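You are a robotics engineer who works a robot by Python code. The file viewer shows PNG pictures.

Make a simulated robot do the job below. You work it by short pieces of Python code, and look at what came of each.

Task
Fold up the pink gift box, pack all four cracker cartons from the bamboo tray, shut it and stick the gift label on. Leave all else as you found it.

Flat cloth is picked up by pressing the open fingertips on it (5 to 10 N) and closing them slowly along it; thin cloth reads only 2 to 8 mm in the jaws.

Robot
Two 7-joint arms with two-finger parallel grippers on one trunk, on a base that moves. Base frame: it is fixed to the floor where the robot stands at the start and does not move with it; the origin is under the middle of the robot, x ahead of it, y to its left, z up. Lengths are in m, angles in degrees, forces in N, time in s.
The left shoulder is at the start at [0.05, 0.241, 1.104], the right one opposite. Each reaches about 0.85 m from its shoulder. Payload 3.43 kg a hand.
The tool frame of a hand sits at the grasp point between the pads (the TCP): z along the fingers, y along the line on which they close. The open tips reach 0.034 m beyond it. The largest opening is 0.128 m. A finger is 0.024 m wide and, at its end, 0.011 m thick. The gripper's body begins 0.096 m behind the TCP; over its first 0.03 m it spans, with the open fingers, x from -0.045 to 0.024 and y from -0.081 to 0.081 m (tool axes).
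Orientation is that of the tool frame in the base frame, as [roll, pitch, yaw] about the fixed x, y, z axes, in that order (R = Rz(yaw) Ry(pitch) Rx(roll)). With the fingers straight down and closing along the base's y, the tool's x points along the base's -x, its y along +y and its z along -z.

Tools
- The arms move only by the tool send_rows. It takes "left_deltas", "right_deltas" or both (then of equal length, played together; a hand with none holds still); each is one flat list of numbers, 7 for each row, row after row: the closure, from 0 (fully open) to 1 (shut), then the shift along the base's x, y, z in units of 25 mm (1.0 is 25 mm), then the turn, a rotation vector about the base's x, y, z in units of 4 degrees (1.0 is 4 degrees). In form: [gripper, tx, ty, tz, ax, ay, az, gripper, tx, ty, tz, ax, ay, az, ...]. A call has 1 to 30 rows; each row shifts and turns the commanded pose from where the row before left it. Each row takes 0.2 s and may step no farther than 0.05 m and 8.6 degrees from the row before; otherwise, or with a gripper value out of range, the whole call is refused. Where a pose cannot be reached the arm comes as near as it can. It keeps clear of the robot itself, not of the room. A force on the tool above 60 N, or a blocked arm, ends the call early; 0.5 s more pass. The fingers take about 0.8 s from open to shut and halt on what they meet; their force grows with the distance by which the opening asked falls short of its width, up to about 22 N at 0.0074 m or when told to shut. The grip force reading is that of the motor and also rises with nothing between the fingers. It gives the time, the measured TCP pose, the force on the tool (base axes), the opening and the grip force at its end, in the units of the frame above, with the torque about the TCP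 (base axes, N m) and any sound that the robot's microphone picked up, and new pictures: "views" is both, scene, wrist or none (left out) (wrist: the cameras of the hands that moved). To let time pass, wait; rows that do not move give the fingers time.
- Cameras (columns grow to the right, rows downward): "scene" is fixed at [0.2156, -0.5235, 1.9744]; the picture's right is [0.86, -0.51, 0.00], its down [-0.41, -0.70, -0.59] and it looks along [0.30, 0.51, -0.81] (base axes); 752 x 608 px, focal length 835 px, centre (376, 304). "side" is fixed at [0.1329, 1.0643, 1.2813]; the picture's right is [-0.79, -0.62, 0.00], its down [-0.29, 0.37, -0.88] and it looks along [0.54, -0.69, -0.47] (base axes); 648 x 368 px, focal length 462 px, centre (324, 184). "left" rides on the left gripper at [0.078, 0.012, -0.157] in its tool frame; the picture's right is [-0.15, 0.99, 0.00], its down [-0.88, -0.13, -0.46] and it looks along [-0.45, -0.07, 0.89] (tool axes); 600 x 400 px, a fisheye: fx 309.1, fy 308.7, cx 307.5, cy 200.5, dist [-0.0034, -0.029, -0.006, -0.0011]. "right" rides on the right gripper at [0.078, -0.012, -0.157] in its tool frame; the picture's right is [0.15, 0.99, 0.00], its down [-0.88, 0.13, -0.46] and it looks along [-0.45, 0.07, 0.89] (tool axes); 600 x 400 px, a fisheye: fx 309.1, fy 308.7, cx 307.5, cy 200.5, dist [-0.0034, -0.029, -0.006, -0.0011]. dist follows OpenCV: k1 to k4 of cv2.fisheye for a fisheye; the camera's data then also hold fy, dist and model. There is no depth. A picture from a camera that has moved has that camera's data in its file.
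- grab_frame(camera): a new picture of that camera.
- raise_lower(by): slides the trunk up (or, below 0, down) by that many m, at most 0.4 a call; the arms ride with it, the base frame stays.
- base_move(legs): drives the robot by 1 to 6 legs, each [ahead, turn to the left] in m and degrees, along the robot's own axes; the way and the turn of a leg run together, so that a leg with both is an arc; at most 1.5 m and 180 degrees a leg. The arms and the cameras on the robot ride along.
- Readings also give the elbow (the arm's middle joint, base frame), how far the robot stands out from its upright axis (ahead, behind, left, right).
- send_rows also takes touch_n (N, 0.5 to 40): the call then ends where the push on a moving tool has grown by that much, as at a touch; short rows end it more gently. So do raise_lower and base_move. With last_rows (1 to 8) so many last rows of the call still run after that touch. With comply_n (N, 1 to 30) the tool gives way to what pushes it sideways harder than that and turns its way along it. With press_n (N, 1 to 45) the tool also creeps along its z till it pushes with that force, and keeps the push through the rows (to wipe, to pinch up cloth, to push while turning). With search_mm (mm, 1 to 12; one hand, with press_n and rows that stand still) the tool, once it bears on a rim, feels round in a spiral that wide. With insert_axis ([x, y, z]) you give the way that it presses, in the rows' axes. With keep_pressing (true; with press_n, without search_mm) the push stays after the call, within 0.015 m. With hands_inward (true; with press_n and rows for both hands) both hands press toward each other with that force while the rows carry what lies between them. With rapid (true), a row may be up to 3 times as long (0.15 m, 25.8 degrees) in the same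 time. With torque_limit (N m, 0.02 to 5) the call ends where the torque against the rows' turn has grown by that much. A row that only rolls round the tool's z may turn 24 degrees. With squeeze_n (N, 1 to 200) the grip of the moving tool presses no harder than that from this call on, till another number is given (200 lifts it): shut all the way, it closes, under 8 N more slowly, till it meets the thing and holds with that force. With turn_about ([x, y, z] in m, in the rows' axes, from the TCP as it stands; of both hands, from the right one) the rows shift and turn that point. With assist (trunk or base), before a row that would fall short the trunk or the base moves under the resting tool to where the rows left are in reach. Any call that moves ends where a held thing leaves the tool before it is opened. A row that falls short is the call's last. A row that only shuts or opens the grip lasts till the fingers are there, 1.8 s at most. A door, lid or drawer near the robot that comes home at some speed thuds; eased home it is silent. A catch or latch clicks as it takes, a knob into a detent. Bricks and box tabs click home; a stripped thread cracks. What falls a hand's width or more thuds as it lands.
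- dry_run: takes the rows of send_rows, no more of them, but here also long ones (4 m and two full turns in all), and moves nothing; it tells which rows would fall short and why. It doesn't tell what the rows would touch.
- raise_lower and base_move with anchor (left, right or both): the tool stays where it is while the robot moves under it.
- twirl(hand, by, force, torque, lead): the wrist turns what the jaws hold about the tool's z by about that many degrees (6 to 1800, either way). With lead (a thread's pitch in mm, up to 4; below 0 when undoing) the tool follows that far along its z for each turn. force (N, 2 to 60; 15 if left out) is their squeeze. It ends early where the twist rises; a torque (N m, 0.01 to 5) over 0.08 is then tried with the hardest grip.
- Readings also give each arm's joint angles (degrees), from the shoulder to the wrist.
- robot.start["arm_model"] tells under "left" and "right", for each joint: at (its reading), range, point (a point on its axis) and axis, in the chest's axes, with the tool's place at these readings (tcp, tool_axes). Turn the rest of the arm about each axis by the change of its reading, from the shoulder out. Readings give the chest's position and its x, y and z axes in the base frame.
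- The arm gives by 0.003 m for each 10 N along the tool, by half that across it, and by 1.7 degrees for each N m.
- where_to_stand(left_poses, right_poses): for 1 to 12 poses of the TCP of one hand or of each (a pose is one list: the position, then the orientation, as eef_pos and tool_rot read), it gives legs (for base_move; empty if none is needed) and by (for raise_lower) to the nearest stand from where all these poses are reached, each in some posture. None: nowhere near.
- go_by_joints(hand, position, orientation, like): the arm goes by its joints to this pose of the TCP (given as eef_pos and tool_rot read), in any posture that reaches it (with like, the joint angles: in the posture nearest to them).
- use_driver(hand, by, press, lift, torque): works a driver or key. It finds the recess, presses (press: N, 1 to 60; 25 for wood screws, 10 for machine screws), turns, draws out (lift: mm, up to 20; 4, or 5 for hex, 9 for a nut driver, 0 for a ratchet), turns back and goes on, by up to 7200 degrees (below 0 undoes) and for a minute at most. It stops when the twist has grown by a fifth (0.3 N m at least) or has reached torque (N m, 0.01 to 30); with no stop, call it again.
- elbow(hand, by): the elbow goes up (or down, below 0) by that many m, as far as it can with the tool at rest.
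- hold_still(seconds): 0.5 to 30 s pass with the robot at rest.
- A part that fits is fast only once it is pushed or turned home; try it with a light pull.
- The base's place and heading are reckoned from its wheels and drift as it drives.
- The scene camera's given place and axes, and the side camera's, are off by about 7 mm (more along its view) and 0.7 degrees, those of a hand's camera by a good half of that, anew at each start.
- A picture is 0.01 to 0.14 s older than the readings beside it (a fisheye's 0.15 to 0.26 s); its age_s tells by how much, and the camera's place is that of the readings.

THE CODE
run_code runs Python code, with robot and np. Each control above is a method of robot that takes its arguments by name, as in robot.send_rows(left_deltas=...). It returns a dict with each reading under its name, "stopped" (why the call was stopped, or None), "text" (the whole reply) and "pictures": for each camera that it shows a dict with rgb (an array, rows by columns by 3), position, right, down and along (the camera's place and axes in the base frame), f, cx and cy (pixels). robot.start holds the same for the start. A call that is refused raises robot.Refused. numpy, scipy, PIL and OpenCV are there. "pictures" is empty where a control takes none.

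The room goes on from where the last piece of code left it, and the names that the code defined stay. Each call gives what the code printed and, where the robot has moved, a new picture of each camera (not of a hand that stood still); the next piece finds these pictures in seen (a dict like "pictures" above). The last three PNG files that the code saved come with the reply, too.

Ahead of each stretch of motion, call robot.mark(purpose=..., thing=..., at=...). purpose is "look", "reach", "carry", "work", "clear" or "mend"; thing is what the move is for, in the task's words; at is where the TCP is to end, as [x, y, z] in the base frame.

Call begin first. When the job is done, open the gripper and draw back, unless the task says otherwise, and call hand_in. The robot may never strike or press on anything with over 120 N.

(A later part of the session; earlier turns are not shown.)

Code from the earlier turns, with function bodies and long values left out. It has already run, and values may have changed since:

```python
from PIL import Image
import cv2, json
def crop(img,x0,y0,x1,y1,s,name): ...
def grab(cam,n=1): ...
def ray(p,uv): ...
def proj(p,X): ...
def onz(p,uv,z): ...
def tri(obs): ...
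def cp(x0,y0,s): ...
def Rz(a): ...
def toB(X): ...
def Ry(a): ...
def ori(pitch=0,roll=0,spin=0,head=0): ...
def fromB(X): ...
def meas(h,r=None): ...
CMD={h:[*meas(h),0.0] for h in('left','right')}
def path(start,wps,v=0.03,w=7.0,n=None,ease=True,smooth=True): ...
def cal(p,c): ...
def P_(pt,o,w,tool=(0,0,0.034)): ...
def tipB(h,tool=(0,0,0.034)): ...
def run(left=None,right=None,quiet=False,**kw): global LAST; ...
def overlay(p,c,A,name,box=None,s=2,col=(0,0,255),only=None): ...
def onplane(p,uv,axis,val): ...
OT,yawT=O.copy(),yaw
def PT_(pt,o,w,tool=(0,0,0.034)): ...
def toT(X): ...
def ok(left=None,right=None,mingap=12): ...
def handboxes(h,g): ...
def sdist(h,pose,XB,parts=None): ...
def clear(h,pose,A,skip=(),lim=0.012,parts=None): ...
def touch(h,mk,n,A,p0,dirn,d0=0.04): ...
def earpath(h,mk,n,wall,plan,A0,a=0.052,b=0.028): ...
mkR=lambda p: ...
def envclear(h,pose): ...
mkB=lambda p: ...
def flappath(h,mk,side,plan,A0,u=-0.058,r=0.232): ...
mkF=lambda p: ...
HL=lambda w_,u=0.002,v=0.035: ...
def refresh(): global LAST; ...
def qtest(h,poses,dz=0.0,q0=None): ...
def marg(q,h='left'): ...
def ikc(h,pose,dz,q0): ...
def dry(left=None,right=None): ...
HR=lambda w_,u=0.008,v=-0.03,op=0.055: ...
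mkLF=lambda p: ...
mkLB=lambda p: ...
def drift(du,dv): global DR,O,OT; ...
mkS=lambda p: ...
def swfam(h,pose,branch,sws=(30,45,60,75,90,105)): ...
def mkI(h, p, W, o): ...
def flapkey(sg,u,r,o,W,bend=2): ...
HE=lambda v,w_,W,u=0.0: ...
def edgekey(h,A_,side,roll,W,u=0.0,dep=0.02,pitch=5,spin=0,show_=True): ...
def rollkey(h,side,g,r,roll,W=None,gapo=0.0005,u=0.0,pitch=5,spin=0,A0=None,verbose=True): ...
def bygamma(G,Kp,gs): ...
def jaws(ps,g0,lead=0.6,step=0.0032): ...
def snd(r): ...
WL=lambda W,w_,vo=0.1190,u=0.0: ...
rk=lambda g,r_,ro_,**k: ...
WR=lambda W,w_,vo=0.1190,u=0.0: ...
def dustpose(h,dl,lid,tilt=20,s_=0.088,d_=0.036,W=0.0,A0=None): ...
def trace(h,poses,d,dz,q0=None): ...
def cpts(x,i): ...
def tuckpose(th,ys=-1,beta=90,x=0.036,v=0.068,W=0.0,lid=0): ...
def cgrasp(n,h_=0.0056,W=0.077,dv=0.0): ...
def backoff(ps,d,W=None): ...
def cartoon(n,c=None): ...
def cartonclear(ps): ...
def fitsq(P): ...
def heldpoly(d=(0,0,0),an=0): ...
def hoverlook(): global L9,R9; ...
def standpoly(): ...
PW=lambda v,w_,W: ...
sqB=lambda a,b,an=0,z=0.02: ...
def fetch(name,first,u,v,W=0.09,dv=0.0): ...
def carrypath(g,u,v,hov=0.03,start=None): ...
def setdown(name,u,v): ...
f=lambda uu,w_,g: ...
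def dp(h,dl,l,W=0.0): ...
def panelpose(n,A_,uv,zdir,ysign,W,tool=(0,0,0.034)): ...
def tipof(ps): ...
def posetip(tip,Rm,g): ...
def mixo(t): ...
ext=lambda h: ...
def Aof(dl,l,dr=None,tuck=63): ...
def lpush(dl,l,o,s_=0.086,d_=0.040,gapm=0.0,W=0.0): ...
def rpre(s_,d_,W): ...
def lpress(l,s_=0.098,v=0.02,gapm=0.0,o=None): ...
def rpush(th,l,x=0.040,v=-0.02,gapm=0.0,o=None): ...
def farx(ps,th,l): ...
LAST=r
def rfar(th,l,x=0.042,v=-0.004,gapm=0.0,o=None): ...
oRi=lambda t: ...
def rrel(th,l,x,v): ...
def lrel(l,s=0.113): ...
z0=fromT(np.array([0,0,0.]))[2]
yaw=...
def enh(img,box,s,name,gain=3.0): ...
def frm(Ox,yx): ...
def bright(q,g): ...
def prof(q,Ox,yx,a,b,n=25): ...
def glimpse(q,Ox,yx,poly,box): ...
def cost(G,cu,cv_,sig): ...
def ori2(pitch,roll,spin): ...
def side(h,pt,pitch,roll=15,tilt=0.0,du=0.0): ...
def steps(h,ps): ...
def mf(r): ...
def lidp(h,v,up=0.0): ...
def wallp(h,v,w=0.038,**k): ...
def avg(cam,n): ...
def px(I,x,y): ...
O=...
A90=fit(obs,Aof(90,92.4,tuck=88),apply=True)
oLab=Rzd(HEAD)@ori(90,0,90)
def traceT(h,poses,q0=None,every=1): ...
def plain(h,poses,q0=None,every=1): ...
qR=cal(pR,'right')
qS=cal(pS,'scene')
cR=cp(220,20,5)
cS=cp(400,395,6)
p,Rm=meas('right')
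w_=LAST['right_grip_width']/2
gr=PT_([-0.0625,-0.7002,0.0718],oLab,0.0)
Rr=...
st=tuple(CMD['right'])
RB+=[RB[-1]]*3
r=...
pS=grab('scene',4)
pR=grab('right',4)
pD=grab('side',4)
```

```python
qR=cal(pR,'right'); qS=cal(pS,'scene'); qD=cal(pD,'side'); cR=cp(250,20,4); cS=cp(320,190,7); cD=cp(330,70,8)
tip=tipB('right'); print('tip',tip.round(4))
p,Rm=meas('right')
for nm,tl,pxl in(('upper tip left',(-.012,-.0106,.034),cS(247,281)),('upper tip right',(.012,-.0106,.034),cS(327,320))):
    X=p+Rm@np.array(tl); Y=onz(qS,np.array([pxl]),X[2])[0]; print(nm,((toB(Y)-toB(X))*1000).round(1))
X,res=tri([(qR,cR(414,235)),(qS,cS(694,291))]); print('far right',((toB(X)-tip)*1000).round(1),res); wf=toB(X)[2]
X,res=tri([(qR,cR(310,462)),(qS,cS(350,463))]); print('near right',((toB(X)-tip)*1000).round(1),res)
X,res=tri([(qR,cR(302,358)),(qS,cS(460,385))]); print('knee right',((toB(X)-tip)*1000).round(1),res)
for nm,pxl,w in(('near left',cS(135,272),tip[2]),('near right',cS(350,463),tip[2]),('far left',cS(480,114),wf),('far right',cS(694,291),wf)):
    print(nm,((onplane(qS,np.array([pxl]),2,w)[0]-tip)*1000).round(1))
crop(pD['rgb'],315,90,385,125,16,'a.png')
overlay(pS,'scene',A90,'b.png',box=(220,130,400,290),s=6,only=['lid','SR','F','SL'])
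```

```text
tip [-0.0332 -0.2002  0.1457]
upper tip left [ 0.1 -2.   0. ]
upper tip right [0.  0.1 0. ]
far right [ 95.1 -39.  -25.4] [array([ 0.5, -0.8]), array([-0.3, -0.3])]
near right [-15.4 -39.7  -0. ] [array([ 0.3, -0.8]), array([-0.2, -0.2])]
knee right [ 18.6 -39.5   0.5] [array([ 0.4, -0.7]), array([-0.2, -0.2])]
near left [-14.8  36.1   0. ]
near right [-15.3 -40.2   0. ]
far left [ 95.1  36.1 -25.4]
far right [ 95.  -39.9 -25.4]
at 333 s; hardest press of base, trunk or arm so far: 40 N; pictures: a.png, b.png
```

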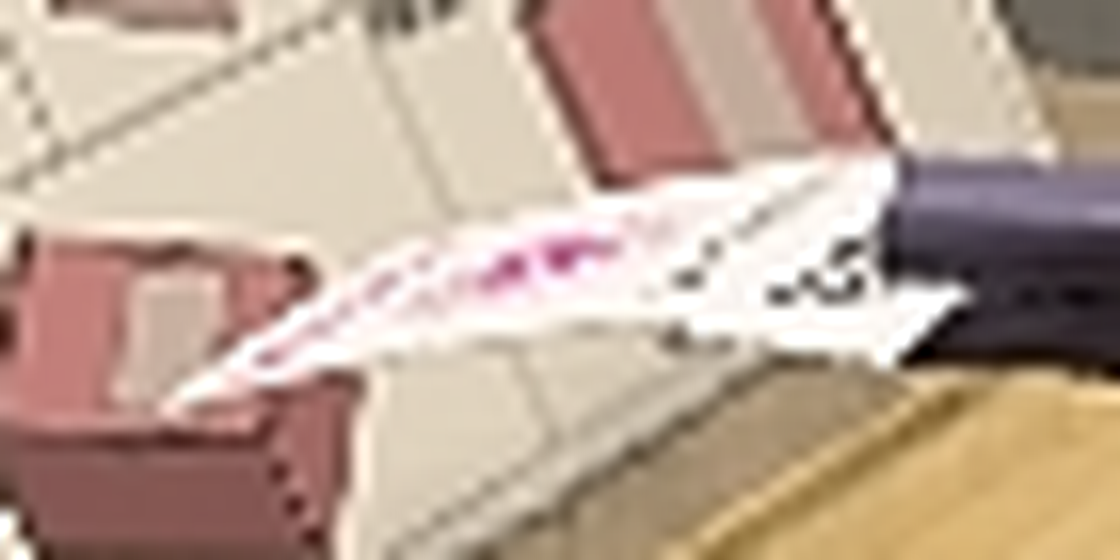

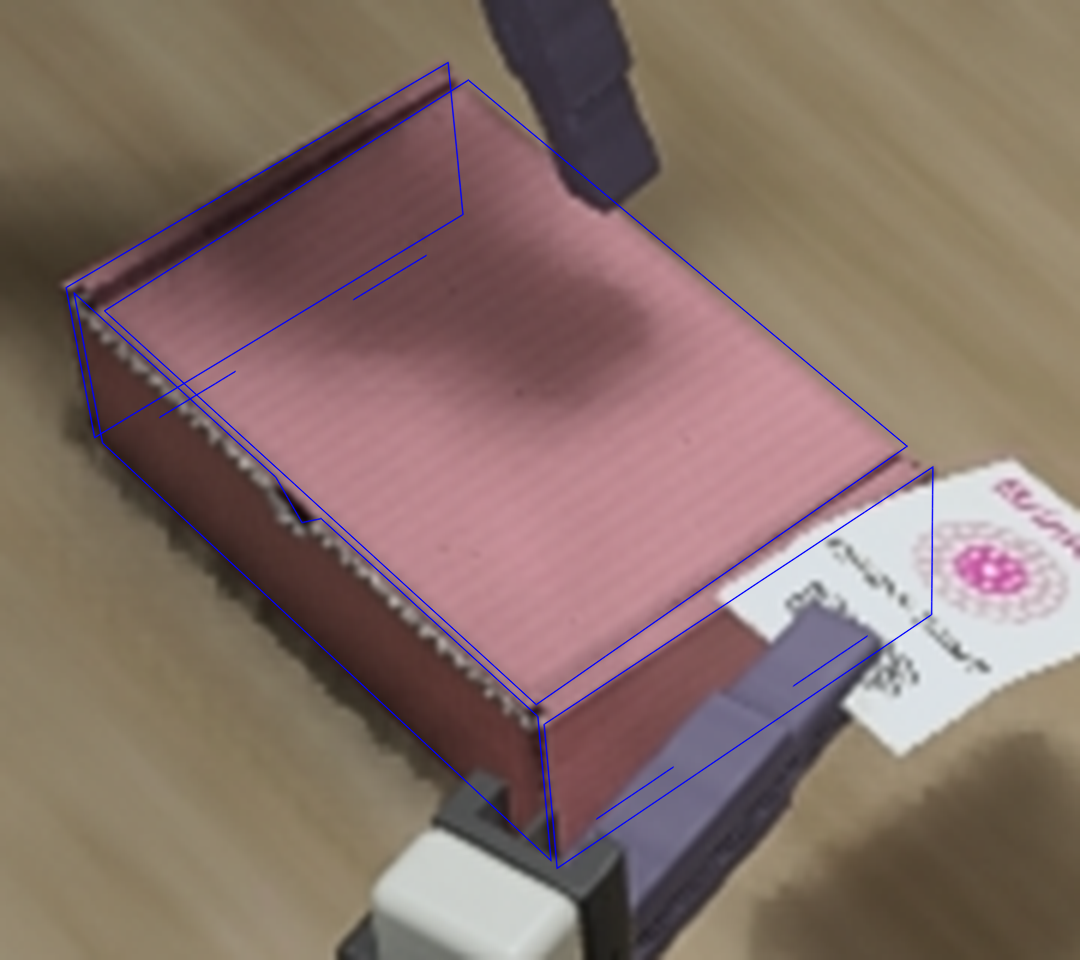

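```python
def labp(u,w,beta=0,W=0.0,v=-0.0188): return P_([u,v,w],Ry(beta)@oLab,W)
oP=ori(12,0,180)
def lidw(u): return 0.0694-0.042*(0.0745-u)
def lpad(u,dw=0.0,v=-0.020,W=0.0,o=None): return P_([u,v,lidw(u)+0.0002+dw],oP if o is None else o,W,tool=(-.011,0,0.034))
RB=path(tuple(CMD['right']),[labp(-0.036,0.120,v=-0.150),labp(-0.0386,0.108,v=-0.060),labp(-0.0386,0.102)],v=0.030); RB+=[RB[-1]]*3
LB=path(tuple(CMD['left']),[lpad(0.044,0.048)],n=len(RB)-3); LB+=[LB[-1]]*3
plain('right',[RB[-1],labp(-0.041,0.081,14),labp(-0.085,0.088,14)]); plain('left',[LB[-1],lpad(0.046),lpad(-0.055)])
print(clear('right',labp(-0.041,0.081,14),A90),clear('right',labp(-0.041,0.081,14,0.006),A90),envclear('right',labp(-0.041,0.081,14)))
if ok(LB,RB):
    robot.mark(purpose='carry',thing='gift label',at=labp(-0.041,0.081,14)[0].round(4).tolist())
    r=run(LB,RB); print(snd(r),toT(r['right_elbow']).round(2),tipB('right').round(4))
pS=grab('scene',4); pR=grab('right',4); pD=grab('side',4); pL=grab('left',4)
tg=np.array([[.0565,.018,lidw(.0565)],[.0565,-.058,lidw(.0565)],[-.0585,-.058,lidw(-.0585)],[-.0585,.018,lidw(-.0585)]])
def tgov(p,cam,box,s,name):
    x0,y0,x1,y1=box; im=np.array(Image.fromarray(p['rgb'][y0:y1,x0:x1]).resize(((x1-x0)*s,(y1-y0)*s),Image.LANCZOS)); q=cal(p,cam); t=np.linspace(0,1,10)[:,None]
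    for a,b in zip(tg,np.roll(tg,-1,0)):
        uv=(proj(q,fromB(a+(b-a)*t))-[x0,y0]+.5)*s-.5; cv2.polylines(im,[np.int32(uv*8)],False,(0,160,0),1,cv2.LINE_AA,3)
    Image.fromarray(im).save(name)
tgov(pL,'left',(130,90,440,310),4,'a.png'); tgov(pR,'right',(280,40,440,260),5,'b.png'); tgov(pD,'side',(235,115,385,250),8,'c.png')
```

```text
[ 0.016 -0.088  0.102] [63, 36, -108, 125, -41, -81, 13] err 0.0 0.0 elbow [-0.21 -0.46  0.18]
    [ 0.013 -0.088  0.081] [67, 37, -104, 130, -20, -79, 10] err 0.0 0.0 elbow [-0.21 -0.47  0.2 ]
    [-0.031 -0.09   0.088] [64, 36, -106, 137, -24, -87, 8] err 0.0 0.0 elbow [-0.21 -0.46  0.19]
    [ 0.109 -0.084  0.119] [108, -8, -112, 45, -70, 79, 53] err 0.0 0.0 elbow [-0.16  0.13  0.39]
    [ 0.111 -0.084  0.071] [104, -8, -114, 47, -72, 74, 54] err 0.0 0.0 elbow [-0.15  0.13  0.37]
    [ 0.01  -0.089  0.066] [112, 0, -115, 80, -75, 69, 77] err 0.0 0.0 elbow [-0.16  0.17  0.42]
{'F': (5, 'f+r'), 'lid': (8, 'f+'), 'tuck': (11, 'f+r')} {'F': (2, 'f+r'), 'lid': (5, 'f+'), 'tuck': (8, 'f+r')} {}
rows 11 min gap 77 | every row is in reach
t 335.5 stopped: None {}
  left box [ 0.0494 -0.0191  0.1499] err mm [ 1.8  0.9 -2. ] ang 0.3 F [-0.  -0.2 -0.4] T [-0.01  0.    0.04] w 0.0 ff 15.7 q [108, -9, -112, 44, -70, 79, 52]
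  right box [-0.0712 -0.0276  0.1019] err mm [ 0.2  0.  -0.1] ang 0.2 F [-0.9  0.8 -0.7] T [0.01 0.01 0.02] w 0.0002 ff 21.8 q [66, 35, -111, 126, -40, -83, 15]
[] [-0.21 -0.46  0.19] [-0.0384 -0.0189  0.1018]
at 336 s; hardest press of base, trunk or arm so far: 40 N; pictures: scene, right, left, side, a.png, b.png, c.png
```

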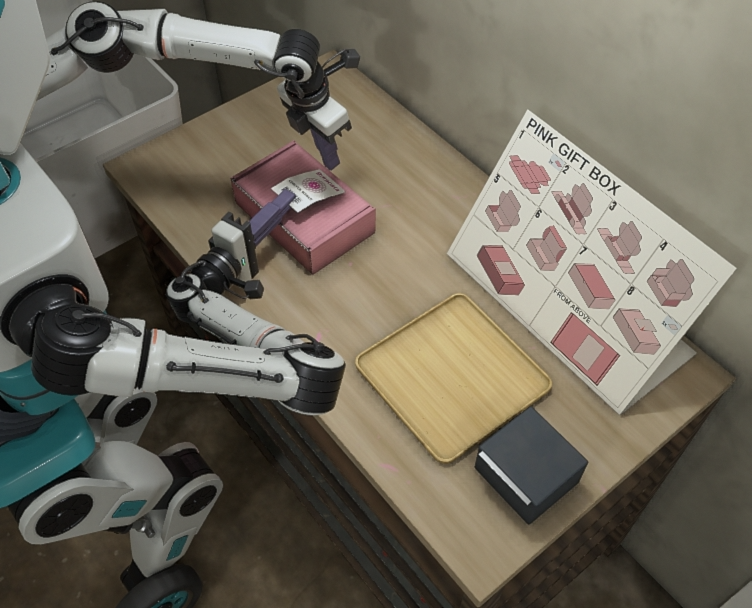

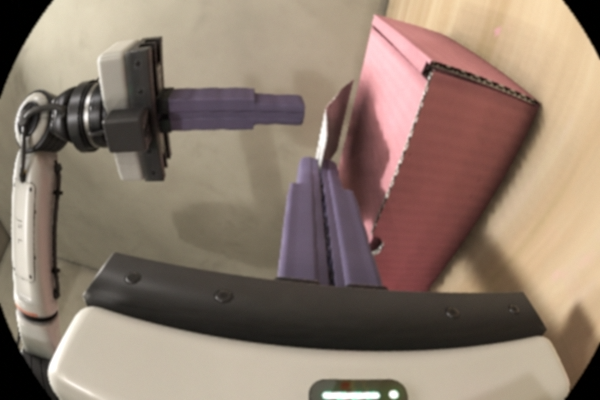

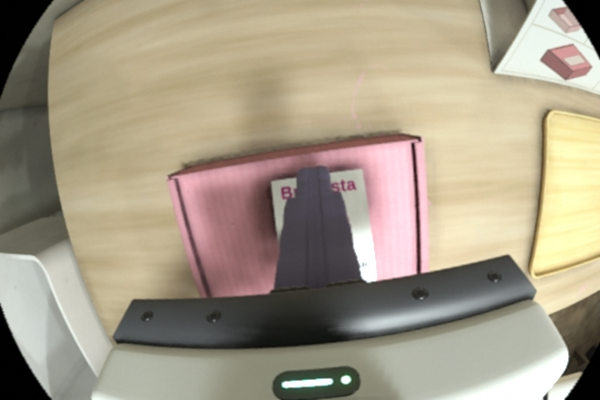

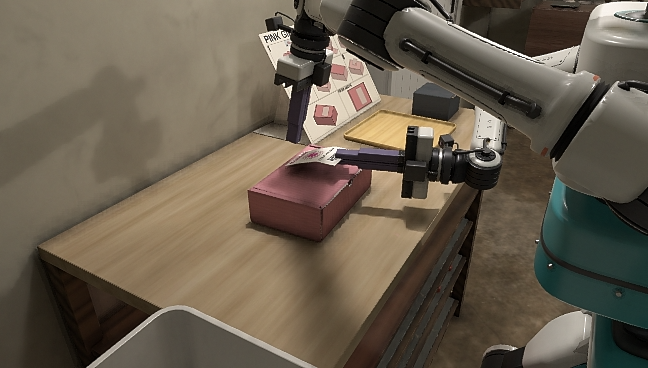

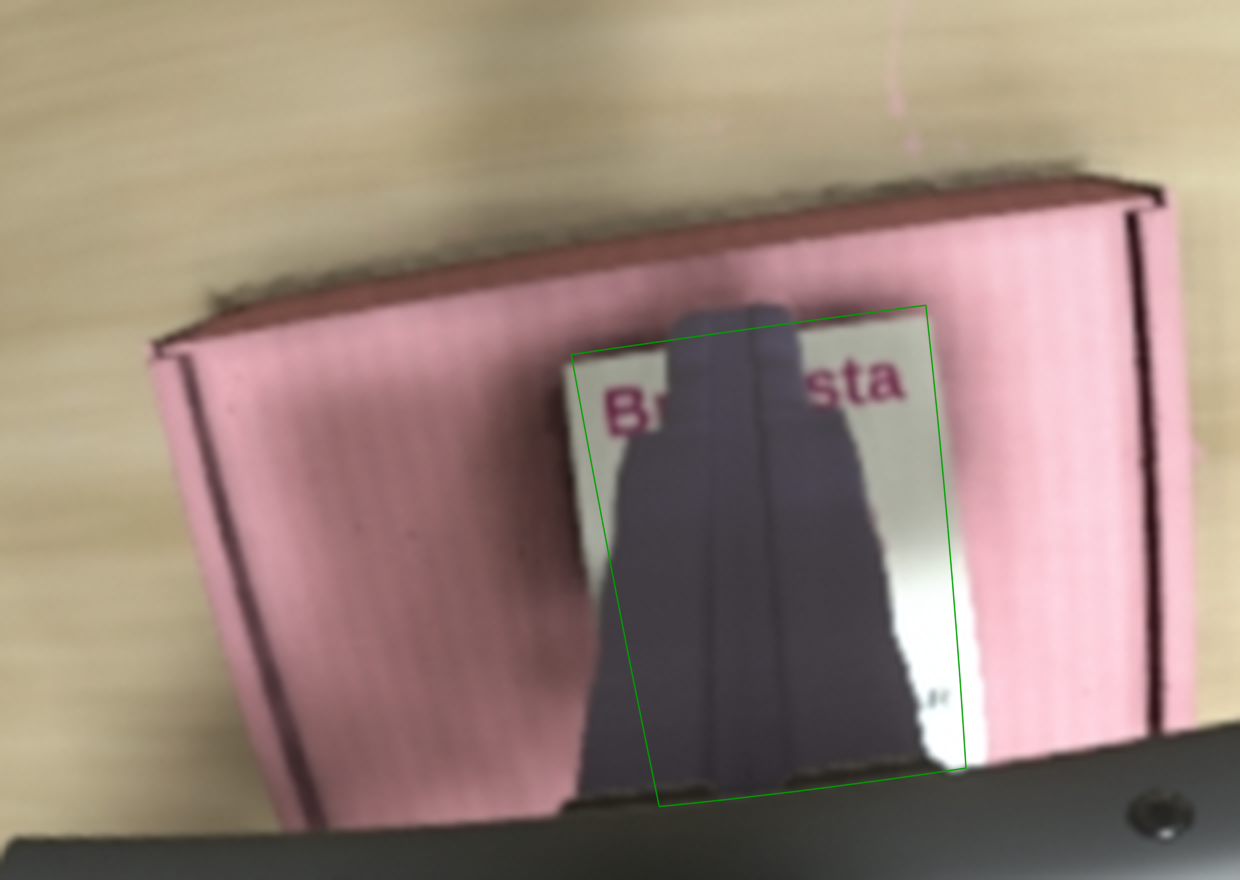

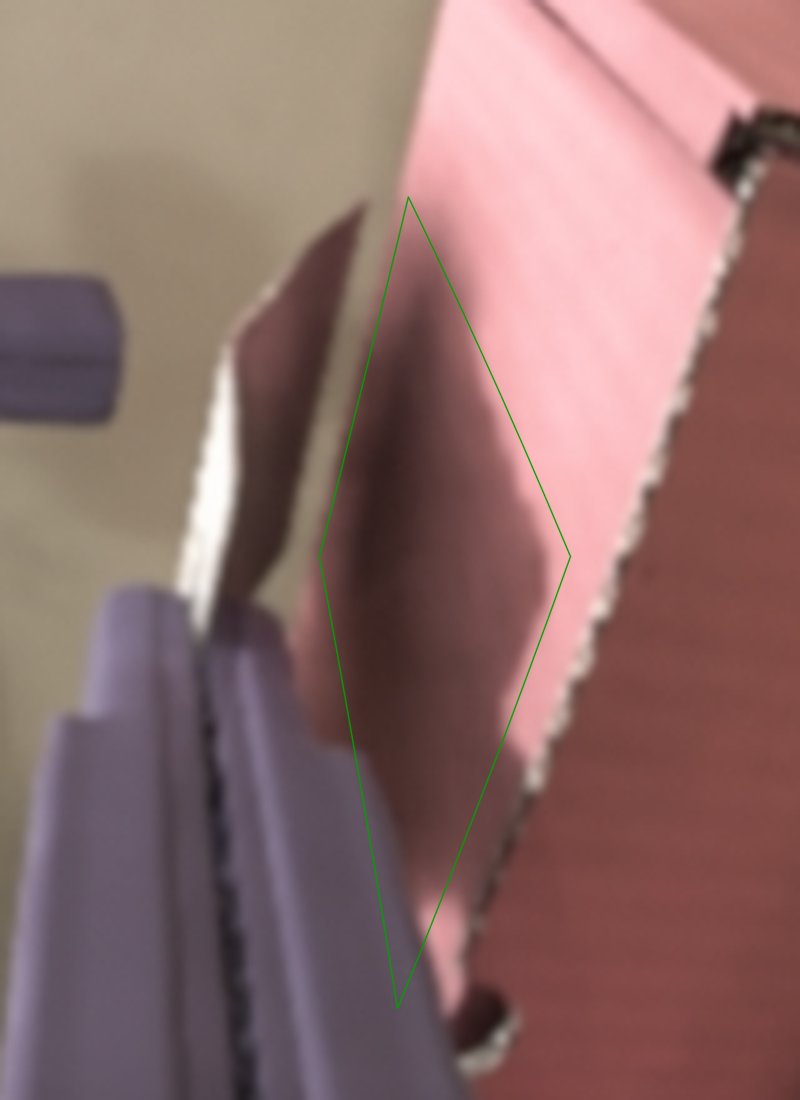

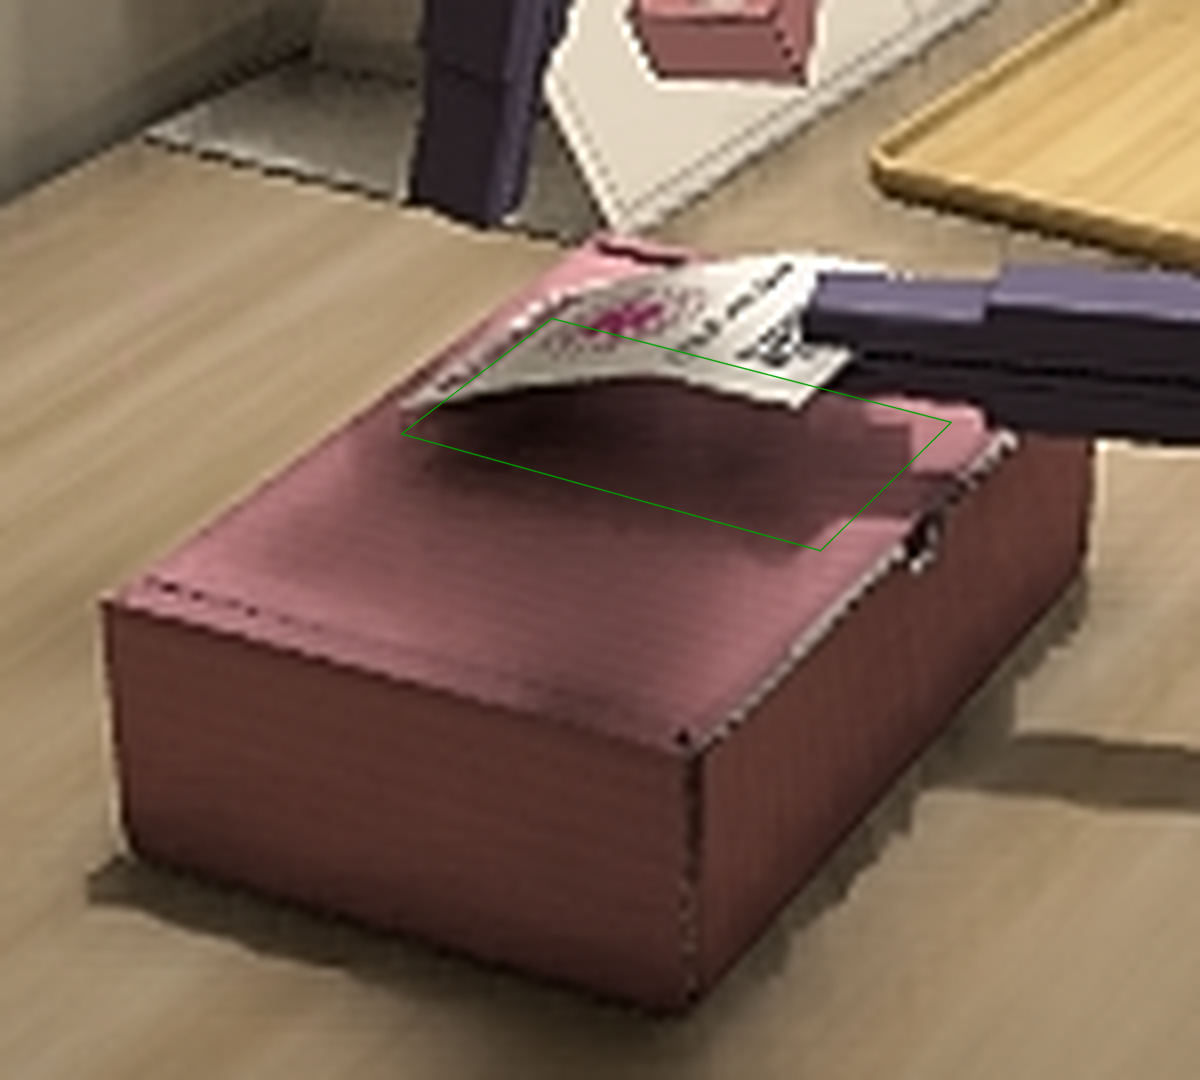

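```python
print(CMD)
for c in ('scene','side','left','right'):
    p=robot.grab_frame(camera=c)
    print(c, p.keys())
```

```text
{'left': [array([0.7048, 0.4249, 0.9541]), array([[ 0.9599,  0.1923,  0.204 ],
       [ 0.1881, -0.9813,  0.04  ],
       [ 0.2079, -0.    , -0.9781]]), 1.0], 'right': [array([0.5894, 0.3945, 0.9042]), array([[ 0.4397, -0.    ,  0.8981],
       [-0.8981,  0.    ,  0.4397],
       [-0.    , -1.    , -0.    ]]), 1.0]}
scene dict_keys(['stopped', 'text', 'taken', 'pictures'])
side dict_keys(['stopped', 'text', 'taken', 'pictures'])
left dict_keys(['stopped', 'text', 'taken', 'pictures'])
right dict_keys(['stopped', 'text', 'taken', 'pictures'])
at 336 s; hardest press of base, trunk or arm so far: 40 N; pictures: none, as the robot has not moved
```

```python
ps={c:robot.grab_frame(camera=c)['pictures'][c] for c in ('scene','side','left','right')}
for c in ('scene','side'):
    print(c, proj(cal(ps[c],c),fromB(np.array([[0,0,0.07]]))))
def bx(c,hw,hh):
    uv=proj(cal(ps[c],c),fromB(np.array([[-0.02,0,0.07]])))[0]
    H,W_=ps[c]['rgb'].shape[:2]
    return (int(max(0,uv[0]-hw)),int(max(0,uv[1]-hh)),int(min(W_,uv[0]+hw)),int(min(H,uv[1]+hh)))
tgov(ps['scene'],'scene',bx('scene',130,110),4,'a.png')
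tgov(ps['side'],'side',bx('side',120,90),4,'b.png')
Image.fromarray(np.vstack([ps['left']['rgb'],ps['right']['rgb']])).resize((900,1200),Image.LANCZOS).save('c.png')
print(oLab,oP,O,yaw)
```

```text
scene [[301.6896 191.2409]]
side [[314.1599 170.2719]]
[[ 0.2588 -0.      0.9659]
 [-0.9659  0.      0.2588]
 [-0.     -1.     -0.    ]] [[ 0.9781 -0.      0.2079]
 [-0.     -1.      0.    ]
 [ 0.2079 -0.     -0.9781]] [0.6542 0.4353 0.8022] 0.1935116479841789
at 336 s; hardest press of base, trunk or arm so far: 40 N; pictures: a.png, b.png, c.png
```

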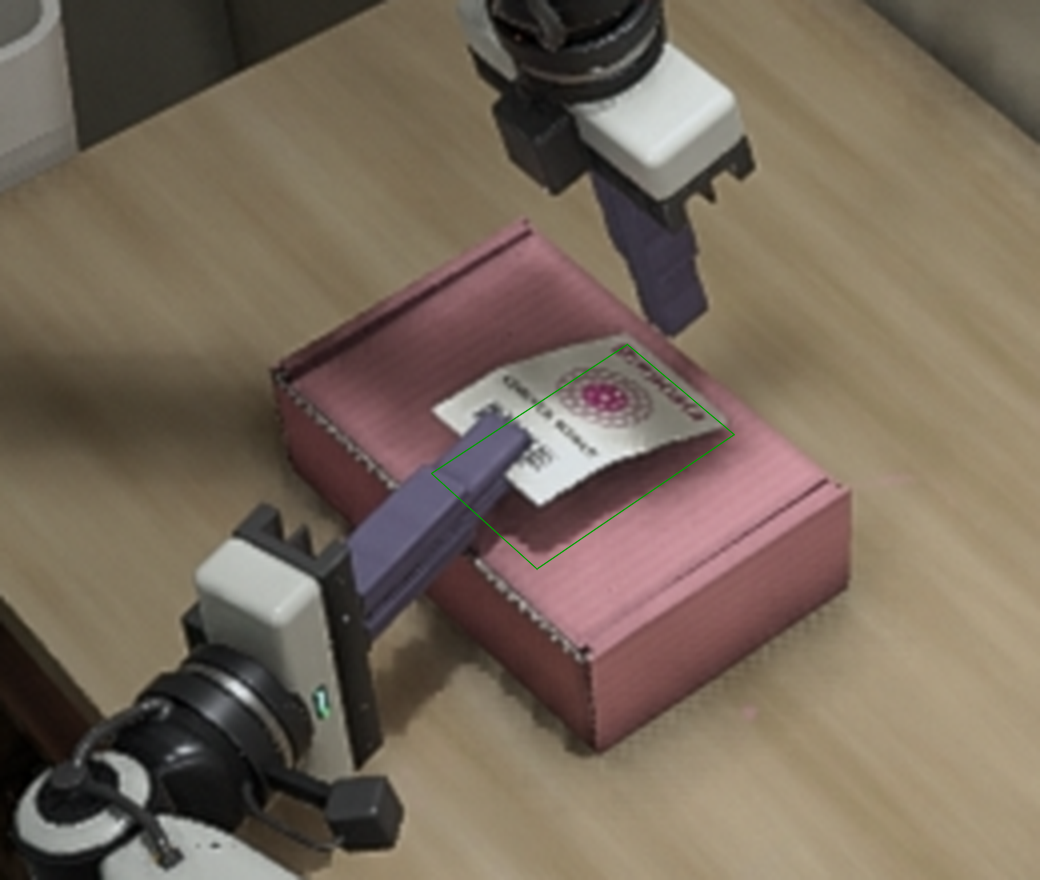

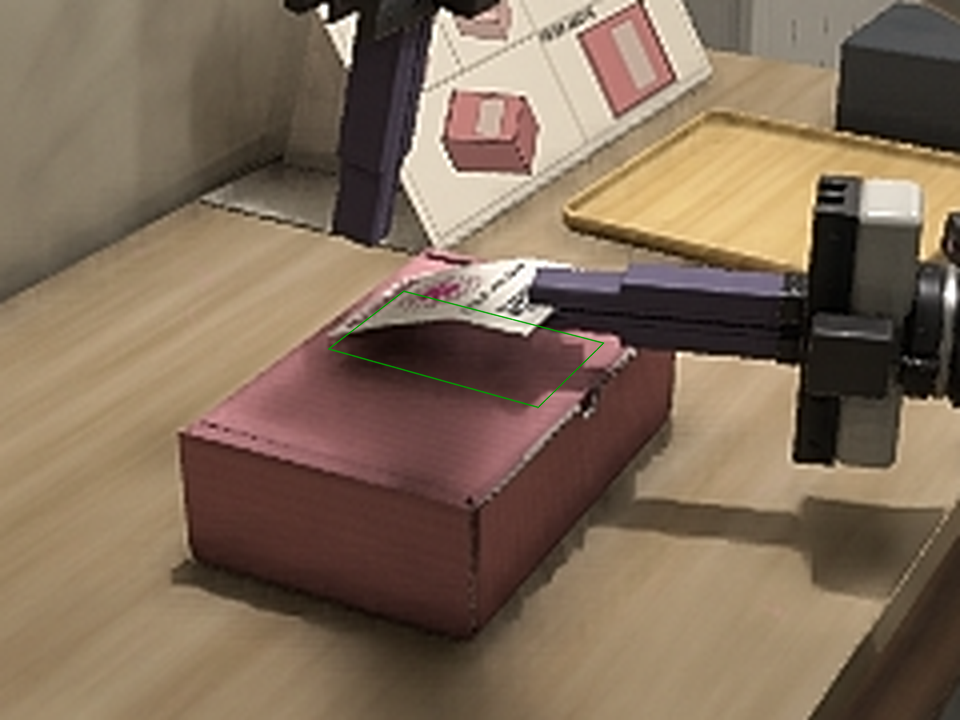

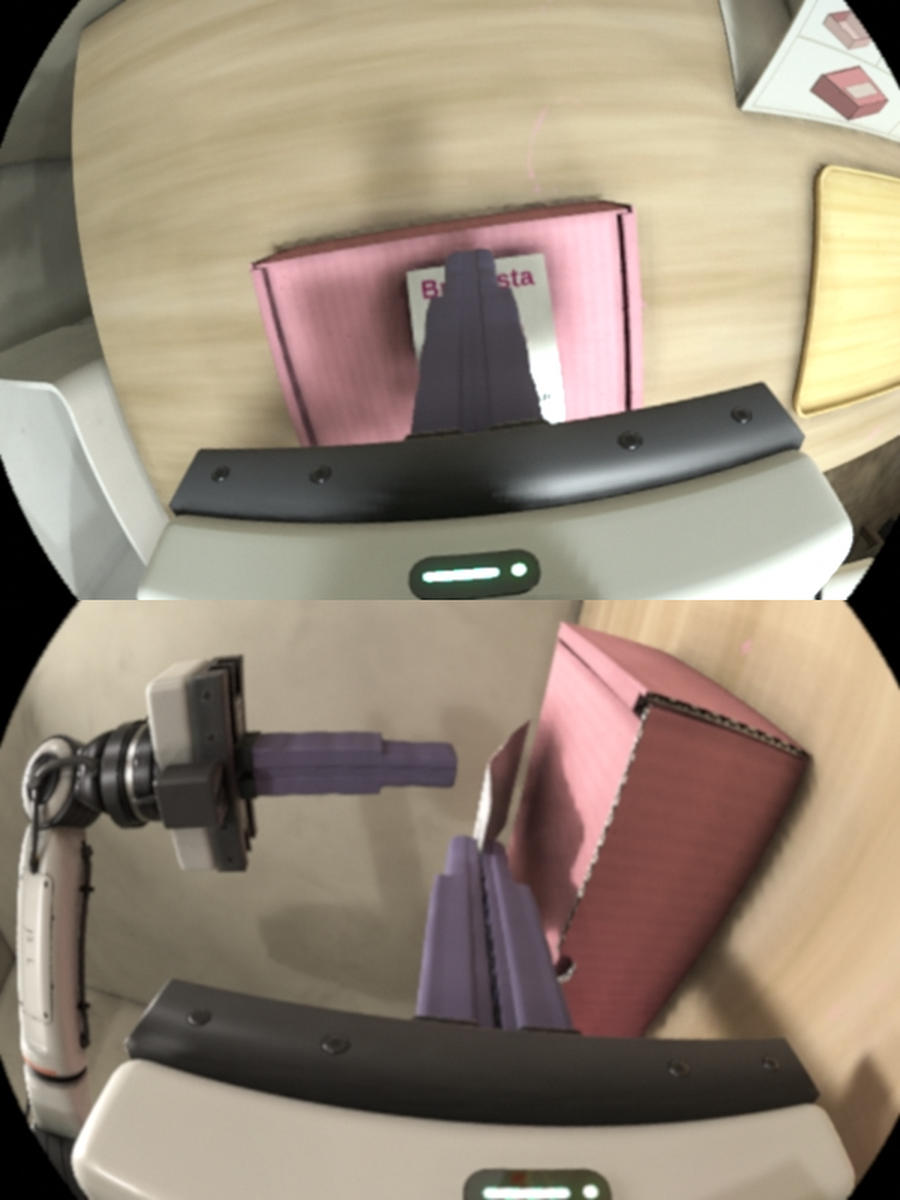

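```python
def G(p,g): return (p[0],p[1],g)
print(labp(-0.0386,0.094))
R1=path(CMD['right'],[G(labp(-0.0386,0.094),1.0),G(labp(-0.041,0.081,14),1.0)],v=0.005,w=2.5)
n=len(R1); print(n)
L1=path(CMD['left'],[G(lpad(0.044,0.016),1.0)],n=n)
R1+= [R1[-1]]*2; L1+=[L1[-1]]*2
print(ok(L1,R1),steps('right',R1),steps('left',L1))
print(plain('right',R1)[-1] if True else '')
print([clear('right',p,A90) for p in R1[-3:]])
```

```text
(array([0.5894, 0.3945, 0.8962]), array([[ 0.4397, -0.    ,  0.8981],
       [-0.8981,  0.    ,  0.4397],
       [-0.    , -1.    , -0.    ]]), 1.0)
9
rows 11 min gap 75 | every row is in reach
True (np.float64(0.004), np.float64(2.4)) (np.float64(0.004), np.float64(0.0))
    [ 0.016 -0.088  0.1  ] [65, 35, -111, 125, -40, -82, 15] err 0.0 0.0 elbow [-0.21 -0.46  0.19]
    [ 0.016 -0.088  0.096] [65, 35, -112, 125, -41, -82, 15] err 0.0 0.0 elbow [-0.21 -0.46  0.19]
    [ 0.016 -0.088  0.093] [65, 35, -111, 125, -39, -82, 15] err 0.0 0.0 elbow [-0.21 -0.46  0.19]
    [ 0.015 -0.088  0.09 ] [66, 35, -110, 126, -36, -81, 14] err 0.0 0.0 elbow [-0.21 -0.46  0.19]
    [ 0.015 -0.088  0.088] [67, 35, -110, 127, -32, -81, 14] err 0.0 0.0 elbow [-0.21 -0.46  0.19]
    [ 0.014 -0.088  0.086] [67, 36, -109, 128, -28, -80, 13] err 0.0 0.0 elbow [-0.2  -0.46  0.2 ]
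    [ 0.014 -0.088  0.084] [68, 36, -108, 129, -25, -80, 12] err 0.0 0.0 elbow [-0.2  -0.46  0.2 ]
    [ 0.014 -0.088  0.082] [69, 36, -107, 130, -21, -80, 12] err 0.0 0.0 elbow [-0.2  -0.46  0.21]
    [ 0.013 -0.088  0.081] [69, 36, -107, 130, -20, -79, 12] err 0.0 0.0 elbow [-0.2  -0.46  0.21]
    [ 0.013 -0.088  0.081] [69, 36, -107, 130, -20, -79, 12] err 0.0 0.0 elbow [-0.2  -0.46  0.21]
    [ 0.013 -0.088  0.081] [69, 36, -107, 130, -20, -79, 12] err 0.0 0.0 elbow [-0.2  -0.46  0.21]
11.678737821221471
[{'F': (5, 'f+r'), 'lid': (8, 'f+'), 'tuck': (11, 'f+r')}, {'F': (5, 'f+r'), 'lid': (8, 'f+'), 'tuck': (11, 'f+r')}, {'F': (5, 'f+r'), 'lid': (8, 'f+'), 'tuck': (11, 'f+r')}]
at 336 s; hardest press of base, trunk or arm so far: 40 N; pictures: scene, side
```

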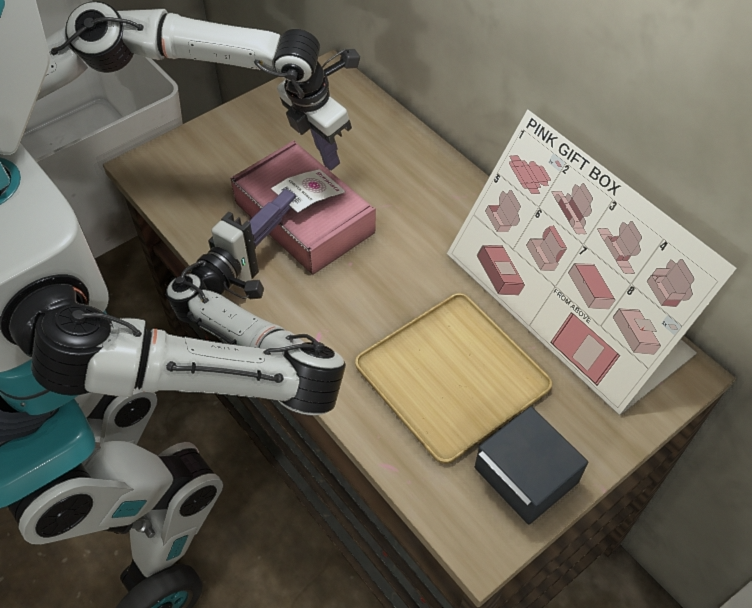

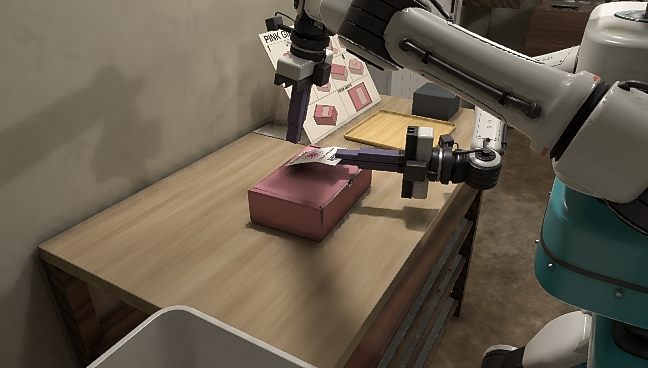

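```python
robot.mark(purpose='carry',thing='gift label',at=R1[-1][0].round(4).tolist())
r=run(L1,R1,views='both')
print(mf(r))
def look3(r=None):
    ps={c:robot.grab_frame(camera=c)['pictures'][c] for c in ('scene','side','left','right')}
    def bx(c,hw,hh):
        uv=proj(cal(ps[c],c),fromB(np.array([[-0.01,0,0.07]])))[0]
        H,W_=ps[c]['rgb'].shape[:2]
        return (int(max(0,uv[0]-hw)),int(max(0,uv[1]-hh)),int(min(W_,uv[0]+hw)),int(min(H,uv[1]+hh)))
    tgov(ps['scene'],'scene',bx('scene',100,85),5,'a.png')
    tgov(ps['side'],'side',bx('side',90,65),6,'b.png')
    Image.fromarray(np.vstack([ps['left']['rgb'],ps['right']['rgb']])).resize((900,1200),Image.LANCZOS).save('c.png')
    return ps
ps=look3()
```

```text
t 338.2 stopped: None {}
  left box [ 0.0494 -0.0209  0.1182] err mm [ 1.7 -0.9 -1.7] ang 0.2 F [-0.5  0.2 -0.1] T [ 0.    0.01 -0.04] w 0.0 ff 15.7 q [105, -8, -113, 46, -71, 76, 53]
  right box [-0.0725 -0.0278  0.0891] err mm [ 0.4 -0.2  0.1] ang 0.4 F [0.3 0.4 0.2] T [-0.    0.05  0.  ] w 0.0002 ff 21.9 q [69, 37, -107, 130, -20, -79, 12]
{'left': [0.2, -0.1, 0.0], 'right': [-0.1, 0.2, -0.2]}
at 338 s; hardest press of base, trunk or arm so far: 40 N; pictures: scene, right, left, side, a.png, b.png, c.png
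```

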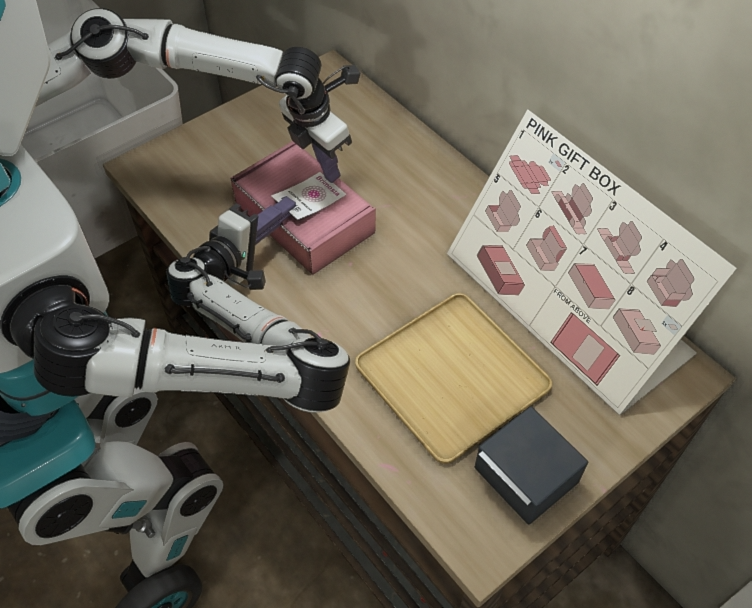

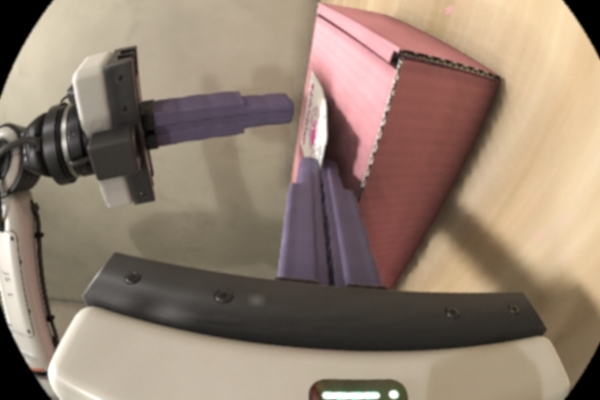

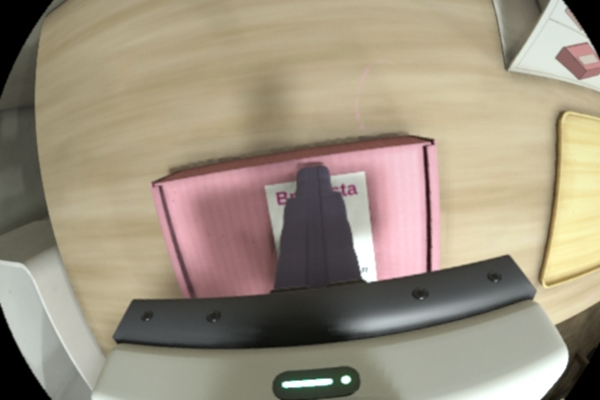

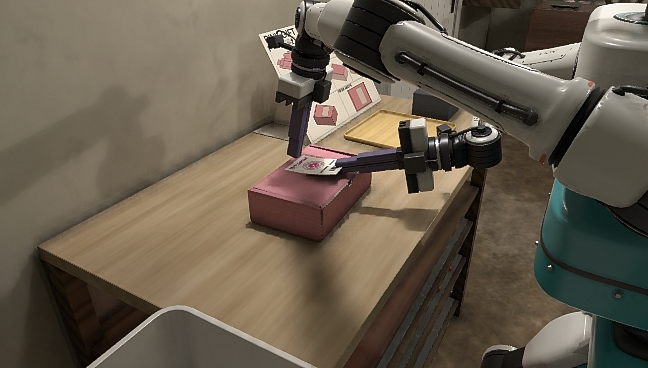

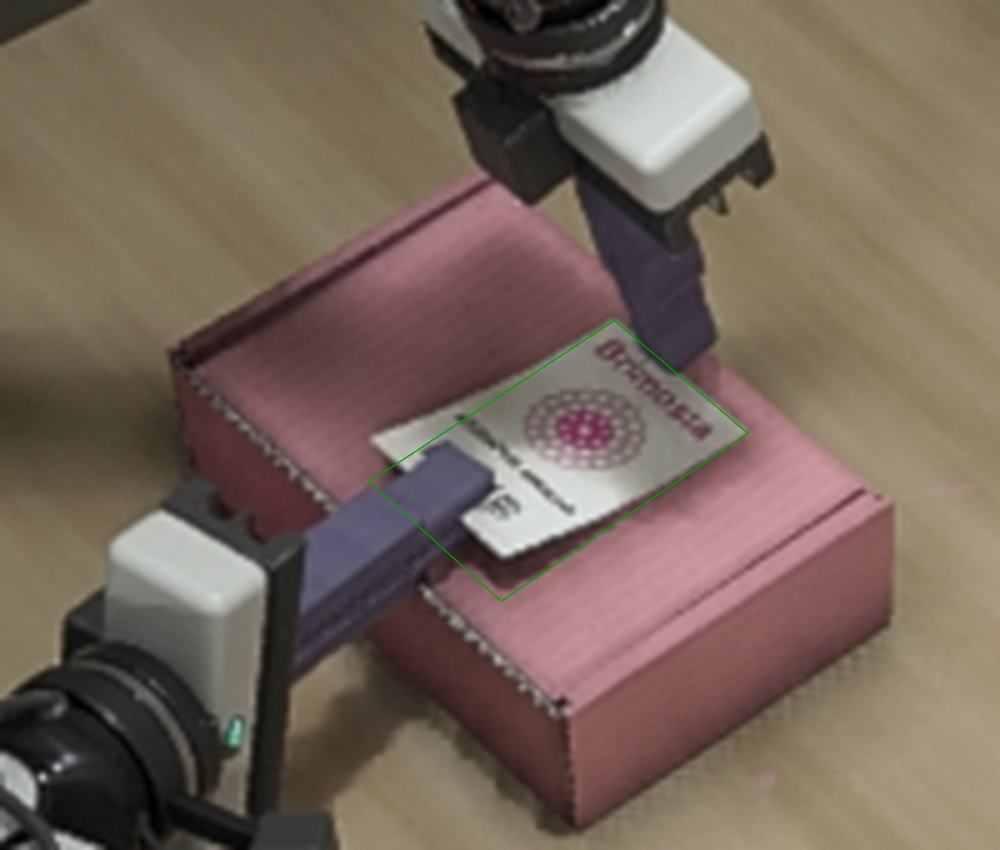

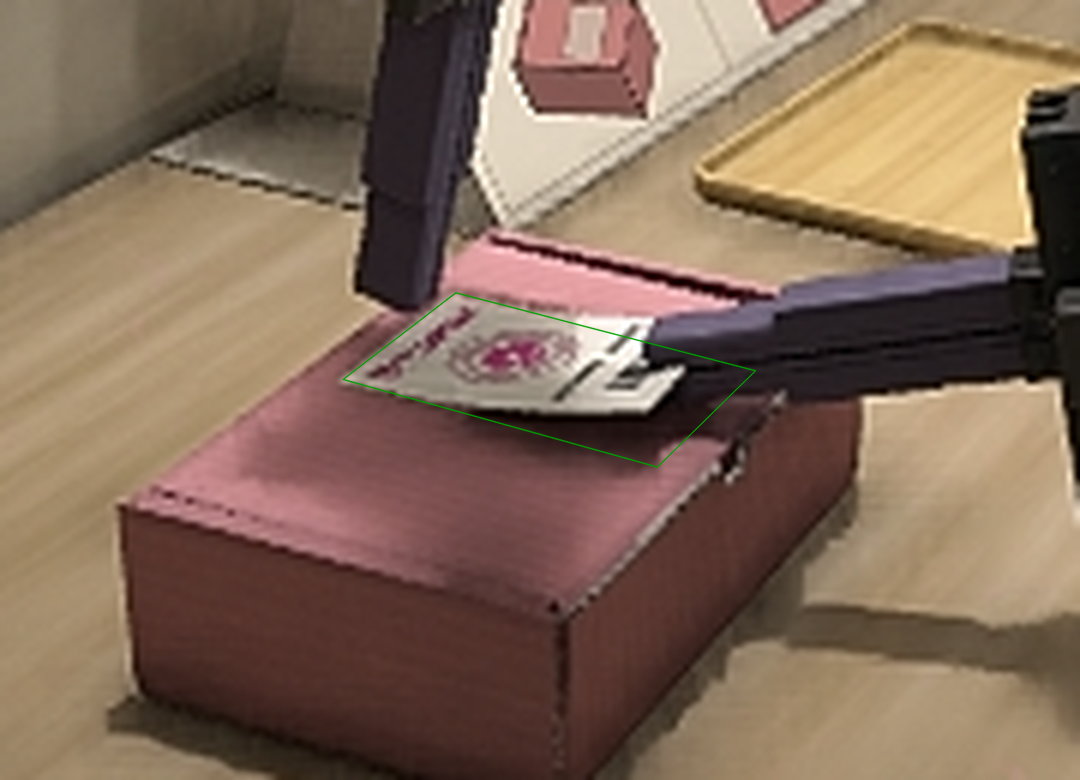

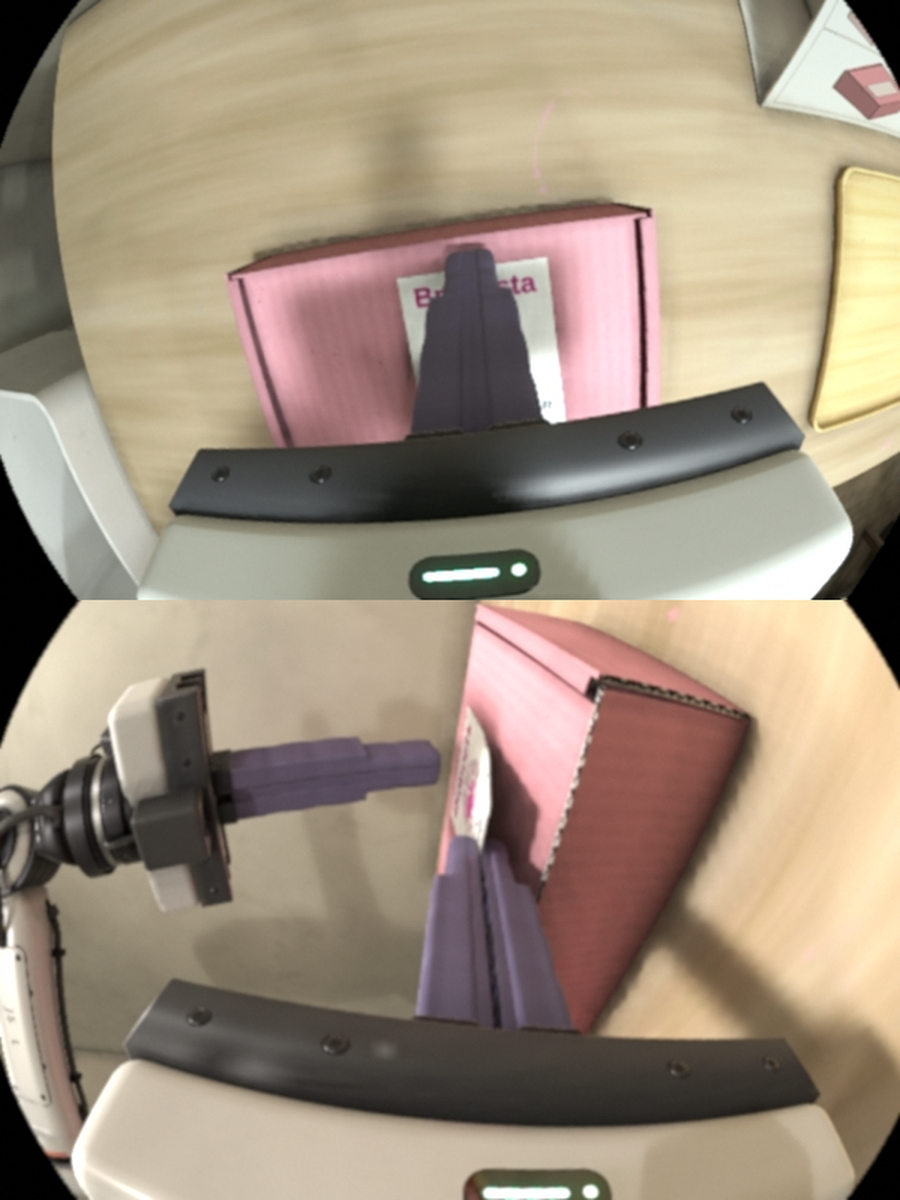

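```python
L2=path(CMD['left'],[G(lpad(0.047,0.004),1.0),G(lpad(0.047,-0.001),1.0)],n=5)
L2+=[L2[-1]]*3
print(ok(L2,None),steps('left',L2))
robot.mark(purpose='work',thing='gift label',at=L2[-1][0].round(4).tolist())
r=run(L2,None)
print(mf(r),snd(r))
ps=look3()
```

```text
rows 8 min gap 75 | every row is in reach
True (np.float64(0.005), np.float64(0.0))
t 339.9 stopped: None {}
  left box [ 0.0515 -0.021   0.104 ] err mm [ 0.8 -1.   1. ] ang 0.2 F [0.1 0.3 7.2] T [-0.02  0.04 -0.01] w 0.0 ff 16.2 q [103, -8, -114, 45, -72, 75, 53]
  right box [-0.0724 -0.0278  0.0891] err mm [ 0.5 -0.2  0.1] ang 0.4 F [ 1.9 -1.  -0.2] T [-0.05 -0.02  0.02] w 0.0002 ff 21.7 q [70, 36, -107, 130, -20, -79, 12]
{'left': [-0.7, 0.6, 7.0], 'right': [1.3, 0.1, -0.5]} []
at 340 s; hardest press of base, trunk or arm so far: 40 N; pictures: scene, left, side, a.png, b.png, c.png
```

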